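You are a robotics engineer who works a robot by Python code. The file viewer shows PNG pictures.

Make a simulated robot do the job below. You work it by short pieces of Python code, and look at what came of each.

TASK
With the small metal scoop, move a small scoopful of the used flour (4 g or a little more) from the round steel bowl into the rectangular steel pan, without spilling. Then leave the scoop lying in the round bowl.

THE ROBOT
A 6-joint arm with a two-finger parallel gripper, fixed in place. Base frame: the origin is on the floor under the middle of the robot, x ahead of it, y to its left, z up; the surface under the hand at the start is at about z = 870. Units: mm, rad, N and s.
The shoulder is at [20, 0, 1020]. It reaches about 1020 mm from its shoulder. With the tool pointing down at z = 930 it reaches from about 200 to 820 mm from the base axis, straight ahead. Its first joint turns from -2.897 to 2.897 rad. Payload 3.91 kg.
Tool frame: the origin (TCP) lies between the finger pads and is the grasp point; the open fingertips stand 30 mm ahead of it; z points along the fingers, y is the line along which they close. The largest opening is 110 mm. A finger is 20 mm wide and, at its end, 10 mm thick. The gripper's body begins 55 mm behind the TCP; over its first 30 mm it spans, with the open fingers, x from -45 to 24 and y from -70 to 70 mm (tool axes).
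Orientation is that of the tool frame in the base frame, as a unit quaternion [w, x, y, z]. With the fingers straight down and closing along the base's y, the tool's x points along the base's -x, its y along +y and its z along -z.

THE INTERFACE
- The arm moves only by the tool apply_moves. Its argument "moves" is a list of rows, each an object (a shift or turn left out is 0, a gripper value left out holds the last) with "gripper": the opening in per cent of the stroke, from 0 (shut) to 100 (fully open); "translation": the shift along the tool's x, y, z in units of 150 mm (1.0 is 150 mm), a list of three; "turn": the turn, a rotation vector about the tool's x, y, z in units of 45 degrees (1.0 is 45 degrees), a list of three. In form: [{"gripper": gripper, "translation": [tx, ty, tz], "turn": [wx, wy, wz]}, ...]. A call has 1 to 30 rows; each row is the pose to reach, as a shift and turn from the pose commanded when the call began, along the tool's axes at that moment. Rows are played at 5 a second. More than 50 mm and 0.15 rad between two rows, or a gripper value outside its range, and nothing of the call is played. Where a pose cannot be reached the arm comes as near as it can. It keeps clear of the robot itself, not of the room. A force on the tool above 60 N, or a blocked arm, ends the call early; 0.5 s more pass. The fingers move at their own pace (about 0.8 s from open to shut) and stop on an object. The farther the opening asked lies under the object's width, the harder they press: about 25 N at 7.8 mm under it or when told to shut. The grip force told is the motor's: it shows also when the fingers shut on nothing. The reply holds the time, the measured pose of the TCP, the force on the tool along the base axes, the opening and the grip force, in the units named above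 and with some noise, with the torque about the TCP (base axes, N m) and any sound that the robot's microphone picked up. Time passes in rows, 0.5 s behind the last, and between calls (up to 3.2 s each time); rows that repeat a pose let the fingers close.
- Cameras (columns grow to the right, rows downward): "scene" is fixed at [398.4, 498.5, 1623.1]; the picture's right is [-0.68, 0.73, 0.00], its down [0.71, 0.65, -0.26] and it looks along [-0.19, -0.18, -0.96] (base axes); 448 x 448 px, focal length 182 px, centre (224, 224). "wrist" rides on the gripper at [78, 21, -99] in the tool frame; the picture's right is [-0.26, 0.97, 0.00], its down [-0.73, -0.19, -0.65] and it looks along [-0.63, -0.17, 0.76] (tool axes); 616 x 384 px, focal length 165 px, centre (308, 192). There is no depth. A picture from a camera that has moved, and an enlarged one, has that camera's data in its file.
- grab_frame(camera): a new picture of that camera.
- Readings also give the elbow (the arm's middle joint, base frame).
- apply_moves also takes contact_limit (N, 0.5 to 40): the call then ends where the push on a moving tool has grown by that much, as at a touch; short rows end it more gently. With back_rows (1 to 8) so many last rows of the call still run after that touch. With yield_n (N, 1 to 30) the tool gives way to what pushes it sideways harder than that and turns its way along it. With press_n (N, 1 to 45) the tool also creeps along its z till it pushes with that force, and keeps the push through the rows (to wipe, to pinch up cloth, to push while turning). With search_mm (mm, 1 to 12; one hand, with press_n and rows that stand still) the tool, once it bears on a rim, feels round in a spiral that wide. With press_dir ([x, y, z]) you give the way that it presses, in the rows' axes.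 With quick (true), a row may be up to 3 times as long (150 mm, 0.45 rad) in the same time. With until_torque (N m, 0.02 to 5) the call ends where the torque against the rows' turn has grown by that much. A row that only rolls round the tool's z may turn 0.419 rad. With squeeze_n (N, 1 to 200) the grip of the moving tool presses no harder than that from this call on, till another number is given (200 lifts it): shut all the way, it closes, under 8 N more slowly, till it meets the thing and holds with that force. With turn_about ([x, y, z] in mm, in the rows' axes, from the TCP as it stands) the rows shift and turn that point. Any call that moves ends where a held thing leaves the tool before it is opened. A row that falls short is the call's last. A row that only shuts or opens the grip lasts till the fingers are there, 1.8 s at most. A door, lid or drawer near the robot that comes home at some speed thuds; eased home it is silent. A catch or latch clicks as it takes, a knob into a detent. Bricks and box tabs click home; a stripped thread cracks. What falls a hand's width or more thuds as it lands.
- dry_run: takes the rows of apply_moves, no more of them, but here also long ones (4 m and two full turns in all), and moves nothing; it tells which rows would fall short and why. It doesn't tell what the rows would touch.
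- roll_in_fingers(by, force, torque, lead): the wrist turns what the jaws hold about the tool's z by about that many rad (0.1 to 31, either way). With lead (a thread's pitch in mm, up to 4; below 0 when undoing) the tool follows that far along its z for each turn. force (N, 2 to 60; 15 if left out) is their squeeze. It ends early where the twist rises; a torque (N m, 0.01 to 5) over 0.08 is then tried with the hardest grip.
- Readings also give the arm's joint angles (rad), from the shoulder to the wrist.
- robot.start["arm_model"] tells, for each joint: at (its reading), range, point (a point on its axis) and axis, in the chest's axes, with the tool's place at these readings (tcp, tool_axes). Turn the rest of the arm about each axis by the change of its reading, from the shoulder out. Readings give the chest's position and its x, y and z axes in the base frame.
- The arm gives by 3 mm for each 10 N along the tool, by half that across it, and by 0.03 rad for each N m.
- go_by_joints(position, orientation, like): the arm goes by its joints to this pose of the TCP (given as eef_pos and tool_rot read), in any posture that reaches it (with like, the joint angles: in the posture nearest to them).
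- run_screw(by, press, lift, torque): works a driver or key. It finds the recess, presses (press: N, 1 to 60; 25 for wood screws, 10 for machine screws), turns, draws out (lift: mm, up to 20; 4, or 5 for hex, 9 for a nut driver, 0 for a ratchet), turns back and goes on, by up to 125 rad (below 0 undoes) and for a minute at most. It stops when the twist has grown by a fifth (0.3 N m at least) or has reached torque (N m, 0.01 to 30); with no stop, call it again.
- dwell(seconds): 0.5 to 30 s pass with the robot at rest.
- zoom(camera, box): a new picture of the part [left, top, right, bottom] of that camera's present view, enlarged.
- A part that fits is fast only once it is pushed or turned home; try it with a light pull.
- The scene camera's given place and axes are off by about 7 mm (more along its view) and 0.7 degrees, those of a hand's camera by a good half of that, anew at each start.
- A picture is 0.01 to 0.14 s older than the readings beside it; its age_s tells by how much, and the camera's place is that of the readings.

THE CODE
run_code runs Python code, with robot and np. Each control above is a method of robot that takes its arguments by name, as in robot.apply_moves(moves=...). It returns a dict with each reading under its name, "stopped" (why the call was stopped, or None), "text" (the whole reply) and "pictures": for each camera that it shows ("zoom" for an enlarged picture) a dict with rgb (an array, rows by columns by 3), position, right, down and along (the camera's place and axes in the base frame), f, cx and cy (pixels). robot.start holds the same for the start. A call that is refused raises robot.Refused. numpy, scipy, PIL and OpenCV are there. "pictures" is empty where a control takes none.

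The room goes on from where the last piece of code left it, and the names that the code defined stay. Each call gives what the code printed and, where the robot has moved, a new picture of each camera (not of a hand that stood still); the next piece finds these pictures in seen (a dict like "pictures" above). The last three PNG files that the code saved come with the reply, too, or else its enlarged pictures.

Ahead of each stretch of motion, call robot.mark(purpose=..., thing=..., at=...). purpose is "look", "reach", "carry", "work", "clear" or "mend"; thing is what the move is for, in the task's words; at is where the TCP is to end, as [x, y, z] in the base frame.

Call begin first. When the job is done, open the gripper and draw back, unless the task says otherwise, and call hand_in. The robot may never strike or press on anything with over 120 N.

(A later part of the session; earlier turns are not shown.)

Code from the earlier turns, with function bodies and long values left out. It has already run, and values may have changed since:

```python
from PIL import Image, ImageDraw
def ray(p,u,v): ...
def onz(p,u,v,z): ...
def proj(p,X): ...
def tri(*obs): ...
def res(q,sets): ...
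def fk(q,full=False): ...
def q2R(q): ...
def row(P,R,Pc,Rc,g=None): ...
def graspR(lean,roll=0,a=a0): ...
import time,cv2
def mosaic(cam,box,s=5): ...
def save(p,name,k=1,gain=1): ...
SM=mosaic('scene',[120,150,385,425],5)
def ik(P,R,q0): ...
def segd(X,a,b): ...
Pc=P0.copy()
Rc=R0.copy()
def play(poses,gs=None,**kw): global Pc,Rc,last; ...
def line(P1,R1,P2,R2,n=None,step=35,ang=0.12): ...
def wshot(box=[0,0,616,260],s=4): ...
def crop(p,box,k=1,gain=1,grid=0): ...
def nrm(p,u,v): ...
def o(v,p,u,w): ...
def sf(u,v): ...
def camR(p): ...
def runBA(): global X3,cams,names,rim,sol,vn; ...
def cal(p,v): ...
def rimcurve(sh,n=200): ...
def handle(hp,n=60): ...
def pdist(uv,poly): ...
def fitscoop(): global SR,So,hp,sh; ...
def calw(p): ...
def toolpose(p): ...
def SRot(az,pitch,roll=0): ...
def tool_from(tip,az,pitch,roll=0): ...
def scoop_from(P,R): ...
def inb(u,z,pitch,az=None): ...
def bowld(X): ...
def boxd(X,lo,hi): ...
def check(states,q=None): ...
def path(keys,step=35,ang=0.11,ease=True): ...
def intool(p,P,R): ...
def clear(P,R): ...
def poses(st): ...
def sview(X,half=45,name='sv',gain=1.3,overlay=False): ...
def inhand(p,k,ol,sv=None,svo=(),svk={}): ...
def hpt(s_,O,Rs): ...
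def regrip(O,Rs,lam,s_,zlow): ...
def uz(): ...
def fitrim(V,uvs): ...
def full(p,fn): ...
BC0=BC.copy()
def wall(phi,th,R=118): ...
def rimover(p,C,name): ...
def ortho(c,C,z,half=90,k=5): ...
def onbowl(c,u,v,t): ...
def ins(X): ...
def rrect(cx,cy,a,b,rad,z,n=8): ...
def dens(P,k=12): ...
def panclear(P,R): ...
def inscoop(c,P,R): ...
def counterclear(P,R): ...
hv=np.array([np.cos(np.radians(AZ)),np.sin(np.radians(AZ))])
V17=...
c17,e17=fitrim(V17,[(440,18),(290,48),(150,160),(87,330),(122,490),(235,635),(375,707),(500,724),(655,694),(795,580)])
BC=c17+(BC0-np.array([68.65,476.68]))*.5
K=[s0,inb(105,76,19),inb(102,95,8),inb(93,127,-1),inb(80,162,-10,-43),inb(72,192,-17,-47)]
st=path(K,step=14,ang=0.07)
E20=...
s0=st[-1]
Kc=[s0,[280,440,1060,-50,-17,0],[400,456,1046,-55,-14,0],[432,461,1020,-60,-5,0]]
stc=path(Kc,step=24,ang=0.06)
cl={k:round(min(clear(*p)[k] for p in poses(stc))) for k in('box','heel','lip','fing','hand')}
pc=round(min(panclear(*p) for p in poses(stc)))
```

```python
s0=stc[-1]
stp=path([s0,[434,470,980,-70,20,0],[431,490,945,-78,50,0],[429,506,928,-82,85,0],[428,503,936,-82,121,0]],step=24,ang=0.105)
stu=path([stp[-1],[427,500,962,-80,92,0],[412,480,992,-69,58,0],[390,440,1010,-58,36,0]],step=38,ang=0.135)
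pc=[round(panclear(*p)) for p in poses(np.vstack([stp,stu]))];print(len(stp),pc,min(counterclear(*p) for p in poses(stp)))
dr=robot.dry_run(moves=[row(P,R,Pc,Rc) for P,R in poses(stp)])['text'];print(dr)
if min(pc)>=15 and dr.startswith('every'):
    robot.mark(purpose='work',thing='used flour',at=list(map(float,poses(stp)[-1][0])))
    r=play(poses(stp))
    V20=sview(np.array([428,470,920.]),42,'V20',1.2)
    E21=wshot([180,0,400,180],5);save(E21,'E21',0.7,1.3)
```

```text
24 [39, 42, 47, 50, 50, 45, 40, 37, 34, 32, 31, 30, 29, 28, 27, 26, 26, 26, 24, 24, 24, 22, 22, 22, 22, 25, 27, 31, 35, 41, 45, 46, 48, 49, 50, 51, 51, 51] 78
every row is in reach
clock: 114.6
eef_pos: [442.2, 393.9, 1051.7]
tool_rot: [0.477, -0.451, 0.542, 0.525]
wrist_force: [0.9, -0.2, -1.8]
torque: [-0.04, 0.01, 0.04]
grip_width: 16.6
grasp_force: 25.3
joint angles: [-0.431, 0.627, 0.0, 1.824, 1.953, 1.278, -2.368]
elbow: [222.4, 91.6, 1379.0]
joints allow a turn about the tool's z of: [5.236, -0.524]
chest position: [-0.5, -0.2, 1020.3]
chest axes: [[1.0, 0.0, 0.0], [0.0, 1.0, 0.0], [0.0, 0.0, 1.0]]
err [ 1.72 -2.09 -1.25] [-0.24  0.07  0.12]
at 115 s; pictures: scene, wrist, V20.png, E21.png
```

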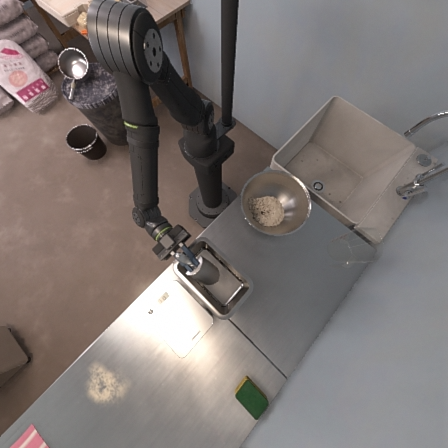

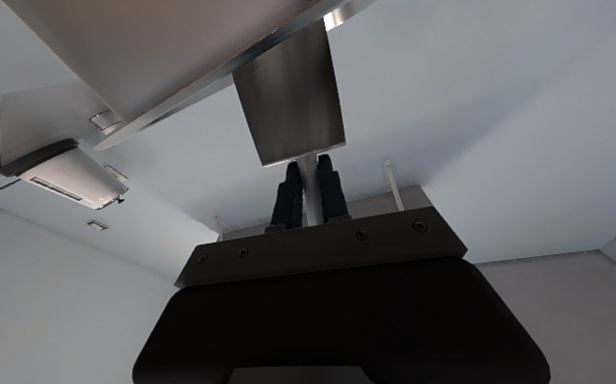

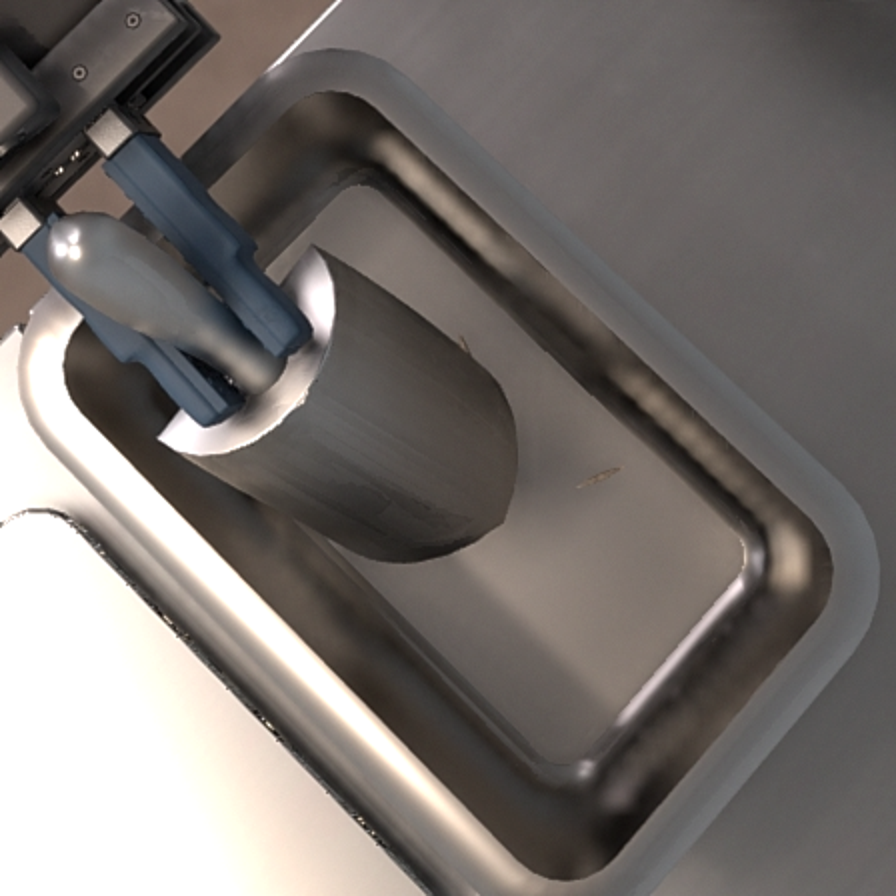

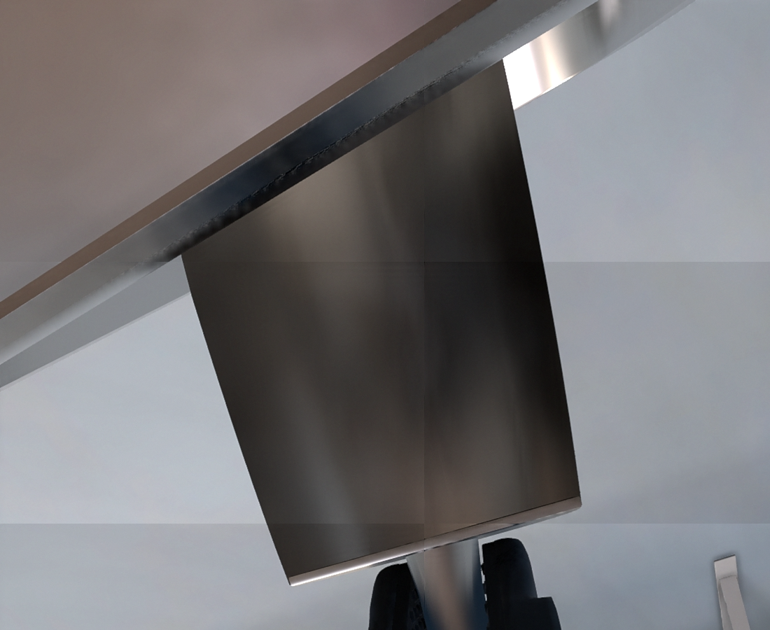

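```python
stu=path([stp[-1],[427,500,962,-80,92,0],[410,497,992,-69,58,0],[380,495,1012,-56,34,0]],step=38,ang=0.135)
pc=[round(panclear(*p)) for p in poses(stu)];print(pc)
robot.mark(purpose='carry',thing='small metal scoop',at=list(map(float,poses(stu)[-1][0])))
r=play(poses(stu))
V21=sview(np.array([400,480,900.]),55,'V21',1.1)
V21b=sview(np.array([425,480,875.]),20,'V21b',1.0)
```

```text
[22, 25, 27, 32, 36, 42, 45, 46, 47, 48, 48, 48, 49, 49]
clock: 118.3
eef_pos: [316.5, 586.2, 1126.6]
tool_rot: [-0.097, 0.843, -0.528, 0.006]
wrist_force: [0.0, -0.2, -0.6]
torque: [0.03, 0.0, -0.04]
grip_width: 16.6
grasp_force: 25.4
joint angles: [-1.112, 0.621, 0.0, 1.0, -0.033, 1.326, -0.906]
elbow: [118.9, 197.8, 1379.6]
joints allow a turn about the tool's z of: [3.84, -2.094]
chest position: [-0.5, -0.2, 1020.3]
chest axes: [[1.0, 0.0001, 0.0], [-0.0001, 1.0, 0.0], [0.0, 0.0, 1.0]]
err [0.76 0.46 0.92] [0.18 0.31 0.06]
at 119 s; pictures: scene, wrist, V21.png, V21b.png
```

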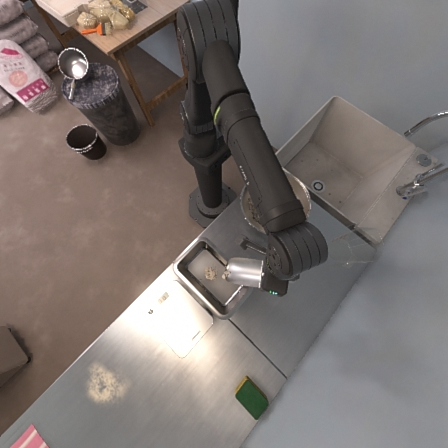

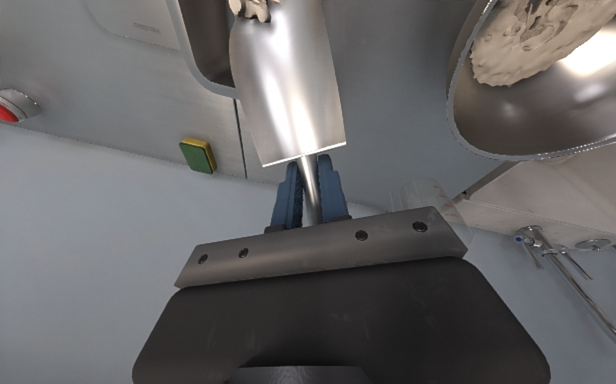

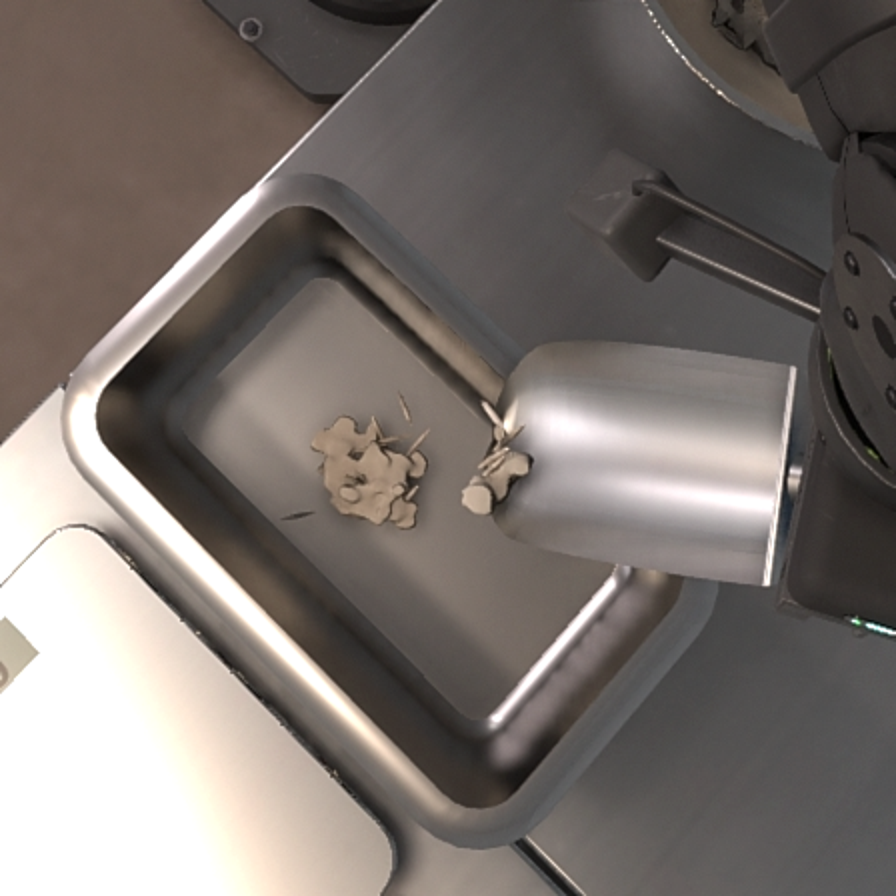

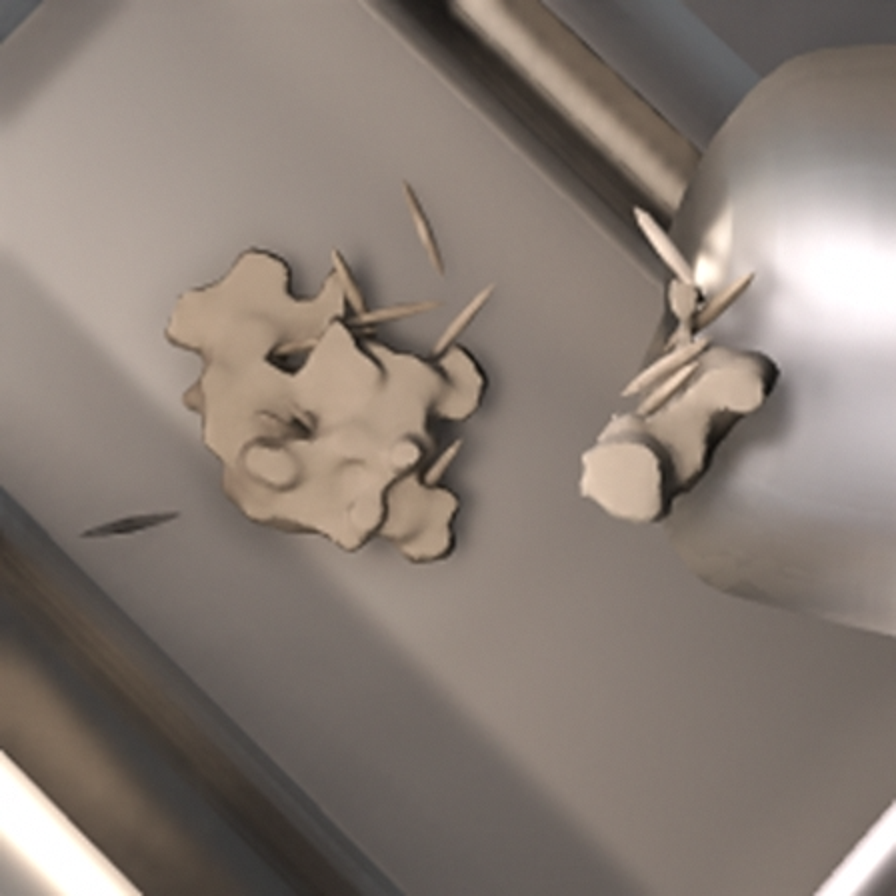

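```python
AZ=-48;hv=np.array([np.cos(np.radians(AZ)),np.sin(np.radians(AZ))]);lv=np.array([-hv[1],hv[0]])
poly=[(245,252),(285,262),(292,298),(335,275),(345,322),(390,350),(460,347),(485,385),(465,418),(435,420),(420,480),(458,505),(450,552),(415,560),(385,535),(350,548),(250,518),(222,470),(190,400),(205,358),(168,335),(178,295),(220,282)]
Xp=np.array([onz(V21b,*uv,880) for uv in poly]);print('area',abs(np.sum(Xp[:,0]*np.roll(Xp[:,1],1)-Xp[:,1]*np.roll(Xp[:,0],1)))/2)
s0=stu[-1]
st=path([s0,[372,492,1022,-55,20,0],[340,484,1036,-53,6,0],[250,460,1040,-50,5,0],inb(75,160,12),inb(50,105,24),inb(45,24,30.5)],step=30,ang=0.09)
cl={k:round(min(clear(*p)[k] for p in poses(st))) for k in('box','heel','lip','fing','hand')};pc=round(min(panclear(*p) for p in poses(st)));print(len(st),cl,pc)
for th in(29.5,30,30.5,31): print(th,clear(*poses([inb(45,7,th)])[0]))
if min(cl.values())>12 and pc>15:
    robot.mark(purpose='carry',thing='small metal scoop',at=list(map(float,poses([inb(45,7,30.5)])[0][0])))
    r=play(poses(st));uz()
    V22=sview(np.array([260,470,900.]),75,'V22',1.2)
    V22b=sview(np.r_[BC0,920],46,'V22b',overlay=True)
    E22=wshot([120,0,480,260],5);E22s=crop(E22,(0,0,1800,1300),0.7);rimover(E22s,BC,'r22')
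```

```text
area 1679.528570462382
21 {'box': 49, 'heel': 45, 'lip': 17, 'fing': 30, 'hand': 12} 50
29.5 {'box': np.float64(29.919103484306028), 'wrist': np.float64(129.9894625011525), 'cam': np.float64(88.06720476430439), 'fing': np.float64(23.112874877942442), 'hand': np.float64(-5.481772335693861), 'heel': np.float64(35.59576984300952), 'lip': np.float64(1.925128257281211), 'pan': np.float64(214.8517713783824)}
30 {'box': np.float64(31.161663042824216), 'wrist': np.float64(131.4568752562858), 'cam': np.float64(88.30407192544972), 'fing': np.float64(24.122090924152836), 'hand': np.float64(-3.7433525094507987), 'heel': np.float64(36.58949174927159), 'lip': np.float64(1.9251282572813038), 'pan': np.float64(214.69263424713472)}
30.5 {'box': np.float64(32.43635875439113), 'wrist': np.float64(132.92275211637752), 'cam': np.float64(88.50639303495068), 'fing': np.float64(25.138182164985295), 'hand': np.float64(-1.9893723540716373), 'heel': np.float64(37.5880461667477), 'lip': np.float64(1.9251282572813166), 'pan': np.float64(214.53299154169497)}
31 {'box': np.float64(33.738654777633336), 'wrist': np.float64(134.38587683590117), 'cam': np.float64(88.67438065541823), 'fing': np.float64(26.161062271987), 'hand': np.float64(-0.22768287160673495), 'heel': np.float64(38.59135705165309), 'lip': np.float64(1.925128257281289), 'pan': np.float64(214.37285541947324)}
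at 119 s; pictures: none, as the robot has not moved
```

```python
st=path([s0,[372,492,1022,-55,20,0],[340,484,1036,-53,6,0],[250,460,1040,-50,5,0],inb(75,160,12),inb(50,105,24),inb(45,24,31.3)],step=30,ang=0.09)
cl={k:round(min(clear(*p)[k] for p in poses(st))) for k in('box','heel','lip','fing','hand')};print(cl)
robot.mark(purpose='carry',thing='small metal scoop',at=list(map(float,poses([inb(45,7,31.3)])[0][0])))
r=play(poses(st));uz()
V22=sview(np.array([260,470,900.]),75,'V22',1.2)
V22b=sview(np.r_[BC0,920],46,'V22b',overlay=True)
E22=wshot([120,0,480,260],5);E22s=crop(E22,(0,0,1800,1300),0.7);rimover(E22s,BC,'r22')
```

```text
{'box': 52, 'heel': 47, 'lip': 17, 'fing': 31, 'hand': 14}
clock: 123.1
eef_pos: [31.2, 514.2, 1003.2]
tool_rot: [-0.089, 0.88, -0.466, 0.025]
wrist_force: [0.6, 0.6, -1.3]
torque: [0.02, 0.05, 0.0]
grip_width: 16.6
grasp_force: 25.1
joint angles: [-1.599, 0.428, 0.0, 1.62, -0.157, 0.97, -0.485]
elbow: [14.9, 145.3, 1412.2]
joints allow a turn about the tool's z of: [3.491, -2.443]
chest position: [-0.5, -0.2, 1020.3]
chest axes: [[1.0, 0.0, 0.0], [0.0, 1.0, 0.0], [0.0, 0.0, 1.0]]
err [ 0.77 -0.57  0.88] [-0.09 -0.03  0.08]
u,z,pitch 45.1 24.4 31.2 [111.73 431.22 894.39 -48.15  31.19  -0.18]
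at 123 s; pictures: scene, wrist, V22.png, V22b.png, r22.png
```

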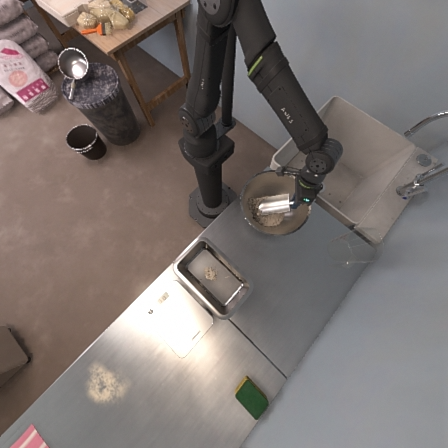

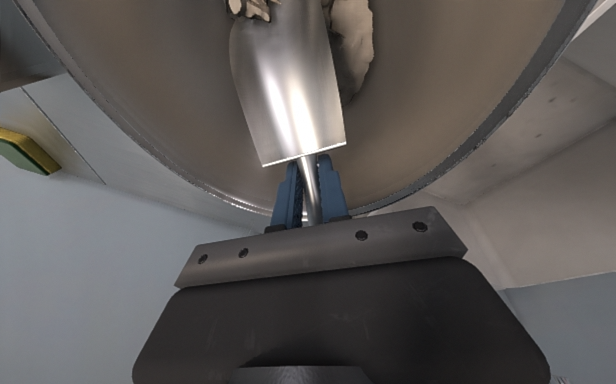

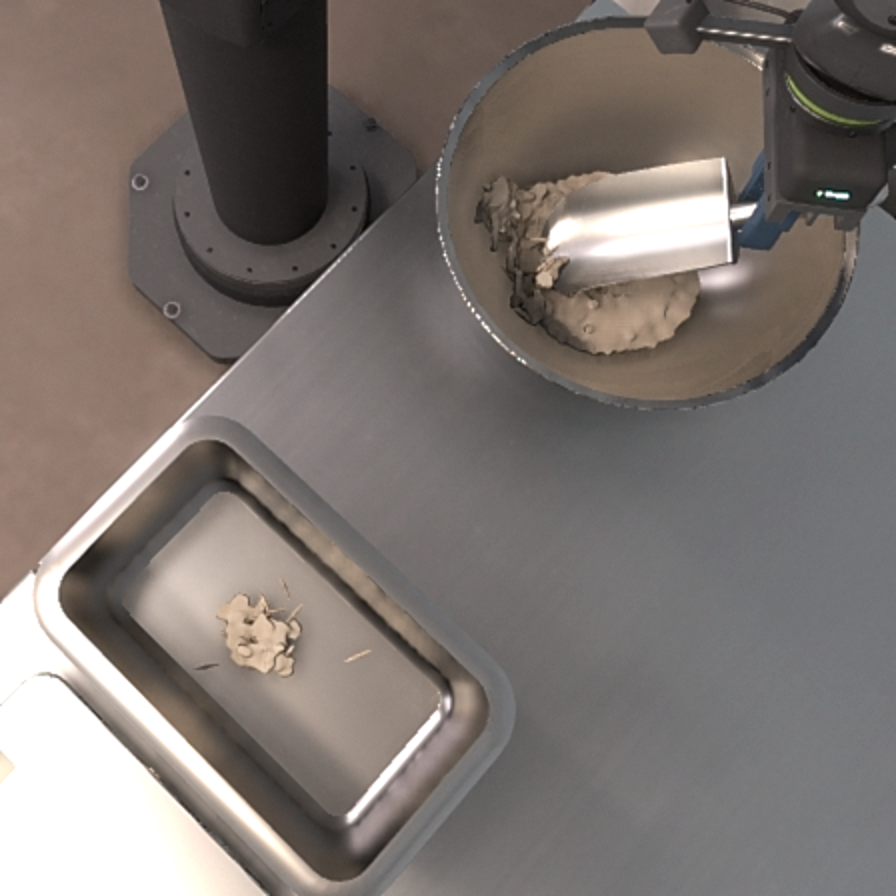

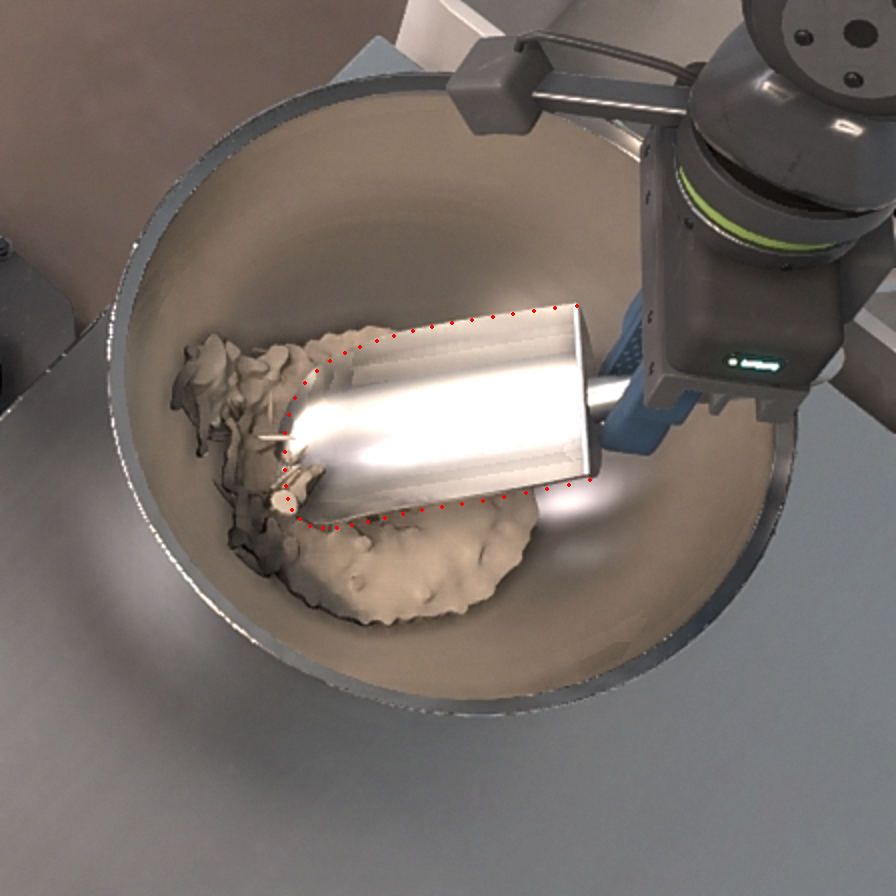

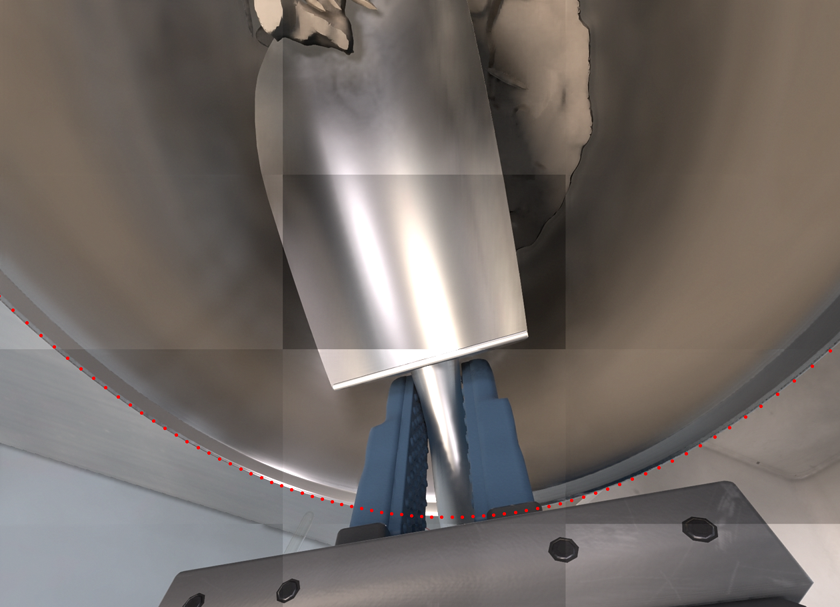

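```python
stl=[inb(45,z_,31.3) for z_ in(20,16,13,11,9.5,8,6.8,5.6)]
r=play(poses(stl),contact_limit=2.0);uz()
V23=sview(np.r_[BC0,920],46,'V23',overlay=True)
```

```text
clock: 125.2
eef_pos: [31.0, 514.7, 985.5]
tool_rot: [-0.089, 0.88, -0.466, 0.025]
wrist_force: [0.1, -0.1, 0.2]
torque: [0.09, 0.06, 0.0]
grip_width: 16.6
grasp_force: 25.1
joint angles: [-1.602, 0.45, 0.0, 1.641, -0.161, 0.927, -0.475]
elbow: [13.9, 154.9, 1412.6]
joints allow a turn about the tool's z of: [3.491, -2.443]
chest position: [-0.5, -0.2, 1020.3]
chest axes: [[1.0, 0.0, 0.0], [0.0, 1.0, 0.0], [0.0, 0.0, 1.0]]
err [ 0.57 -0.07  1.58] [-0.09 -0.03  0.08]
u,z,pitch 44.7 5.6 31.4 [109.87 430.09 875.58 -48.05  31.43  -0.09]
at 126 s; pictures: scene, wrist, V23.png
```

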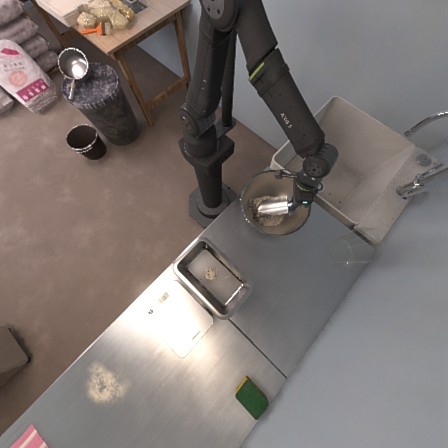

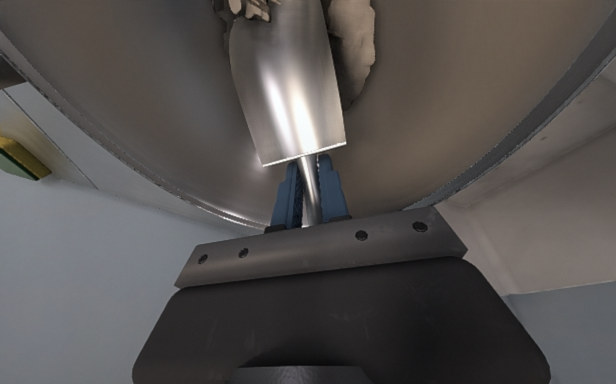

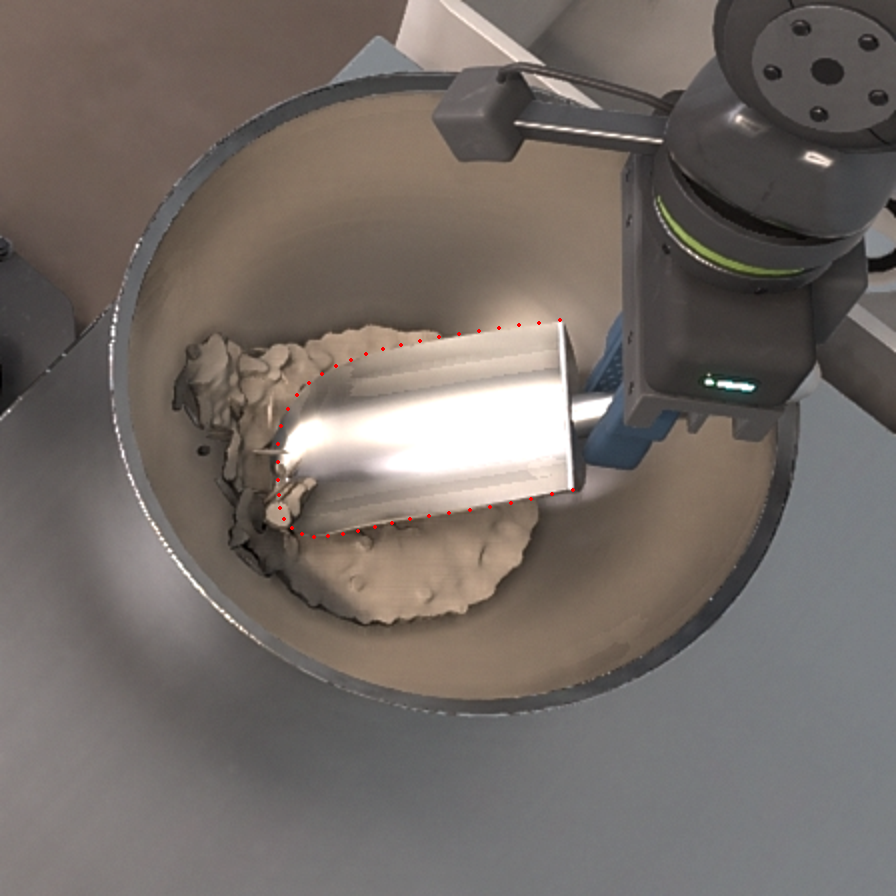

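```python
Pup=Pc-Rc[:,2]*175
robot.mark(purpose='clear',thing='small metal scoop',at=list(map(float,Pup)))
Ps,Rs_=Pc.copy(),Rc.copy()
ts=[0,.04,.13,.28,.48,.7,.9,1]
r=play([(Ps+(Pup-Ps)*t,Rs_) for t in ts],[50,50,50,50,65,85,100,100])
V24=sview(np.r_[BC0,920],50,'V24')
V25=sview(np.array([260,520,900.]),125,'V25',1.1)
E25=wshot([120,0,480,260],4);save(E25,'E25',0.7,1.3)
```

```text
clock: 128.1
eef_pos: [9.3, 489.0, 1156.0]
tool_rot: [-0.09, 0.879, -0.467, 0.022]
wrist_force: [-0.2, 0.3, 0.2]
torque: [0.0, 0.0, -0.02]
grip_width: 110.0
grasp_force: 0.0
joint angles: [-1.649, 0.237, 0.0, 1.452, -0.138, 1.325, -0.492]
elbow: [14.3, 69.2, 1432.6]
joints allow a turn about the tool's z of: [3.491, -2.443]
chest position: [-0.5, -0.2, 1020.3]
chest axes: [[1.0, 0.0, 0.0], [0.0, 1.0, 0.0], [0.0, 0.0, 1.0]]
err [ 1.02 -2.2   0.09] [ 0.19  0.22 -0.04]
at 128 s; pictures: scene, wrist, V24.png, V25.png, E25.png
```

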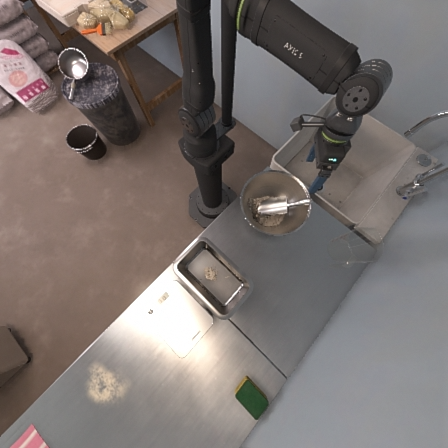

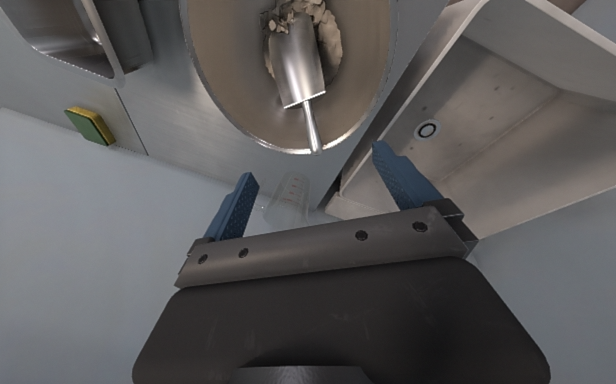

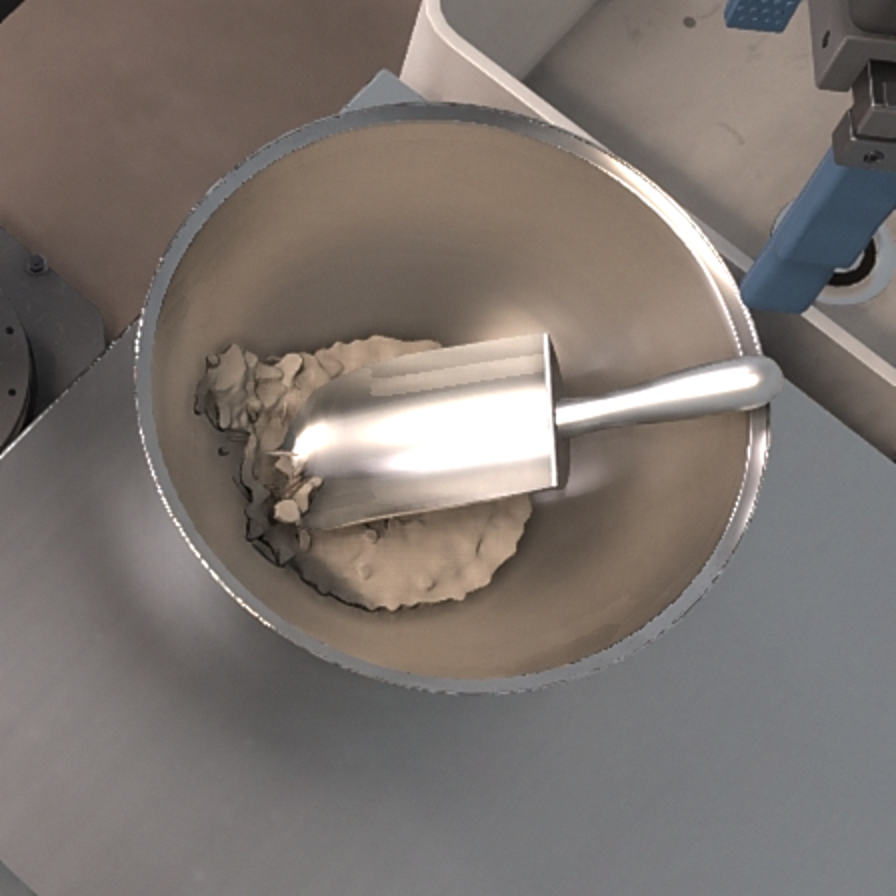

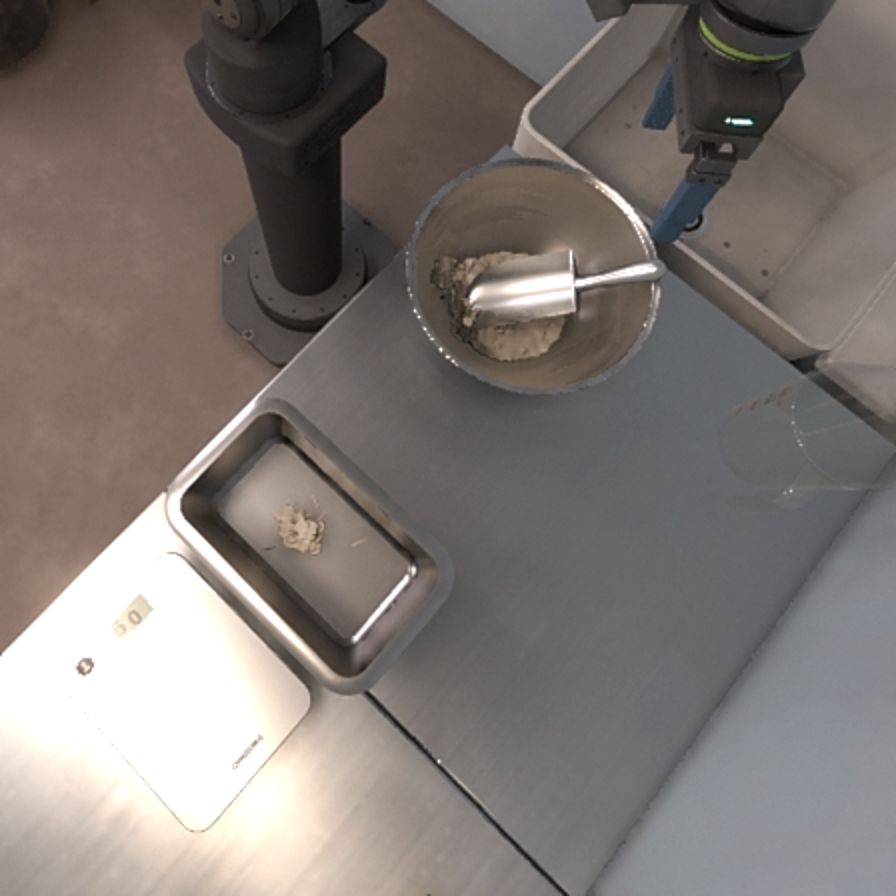

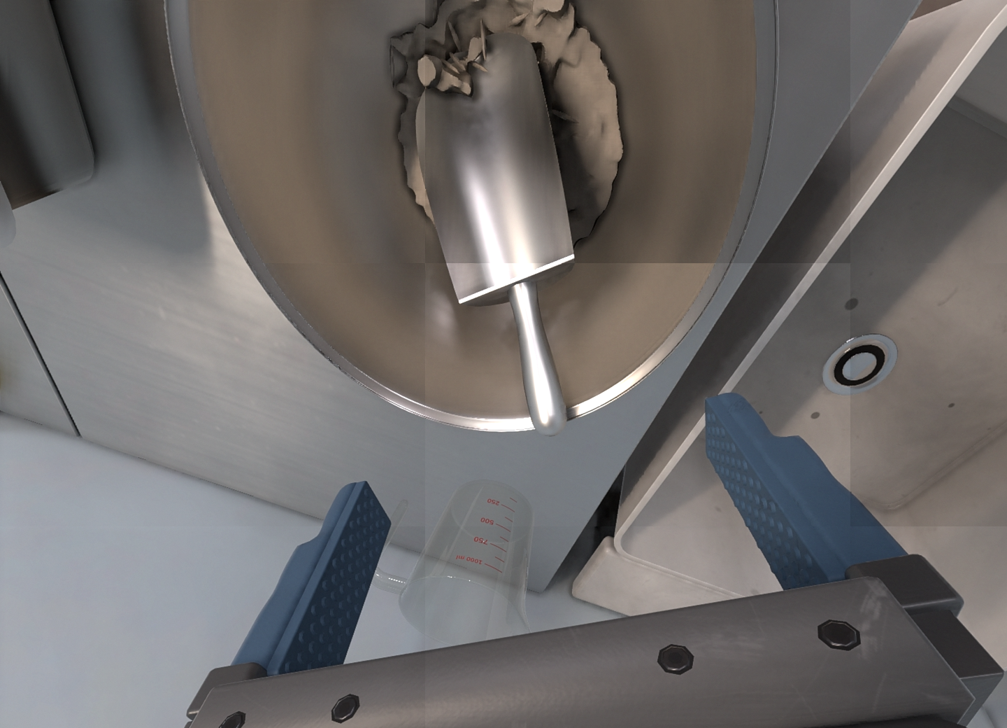

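```python
SM2=mosaic('scene',[120,150,385,425],5)
def hp_(a):
    g=np.log(cv2.GaussianBlur(a.astype(np.float32).mean(2),(0,0),1.2)+8);return g-cv2.GaussianBlur(g,(0,0),10)
dd=np.clip(np.abs(hp_(SM2['rgb'])-hp_(SM['rgb']))*1200,0,255).astype(np.uint8)
Image.fromarray(dd).save('diff.png');save(SM2,'SM2')
```

```text
at 128 s; pictures: diff.png, SM2.png
```

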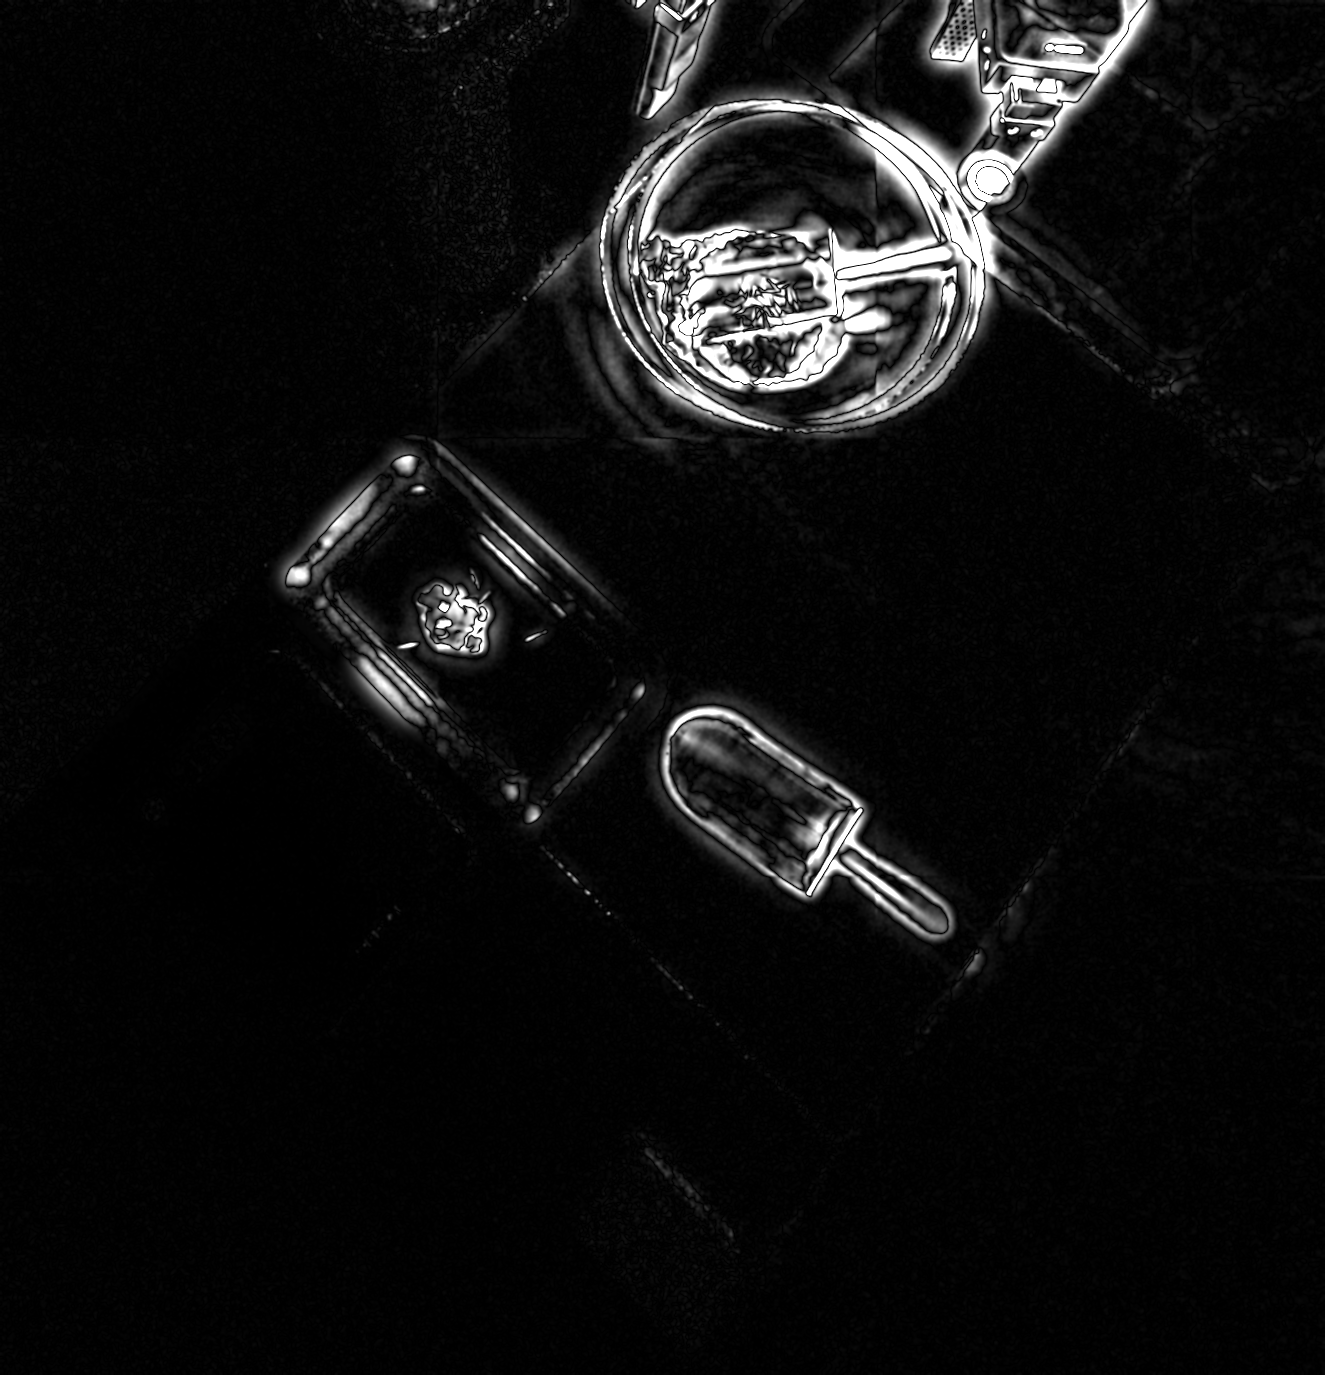

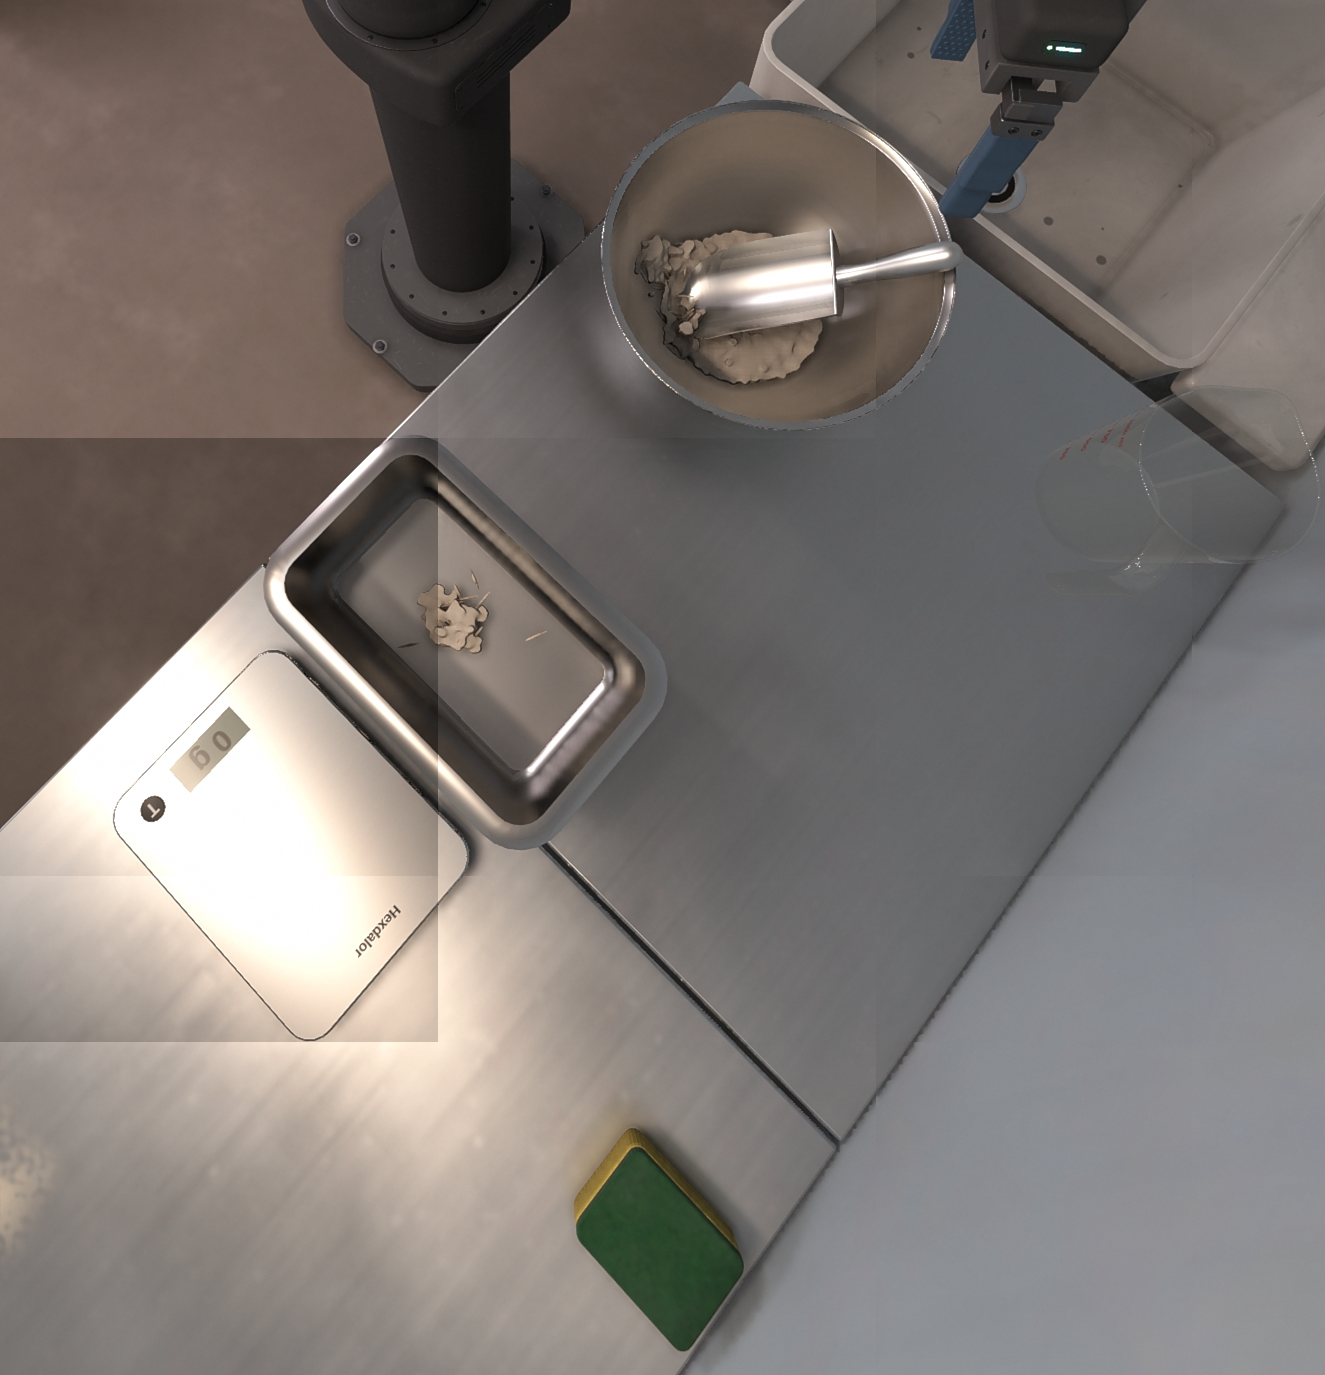

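Request:
hand_in()

```text
Handed in.
```

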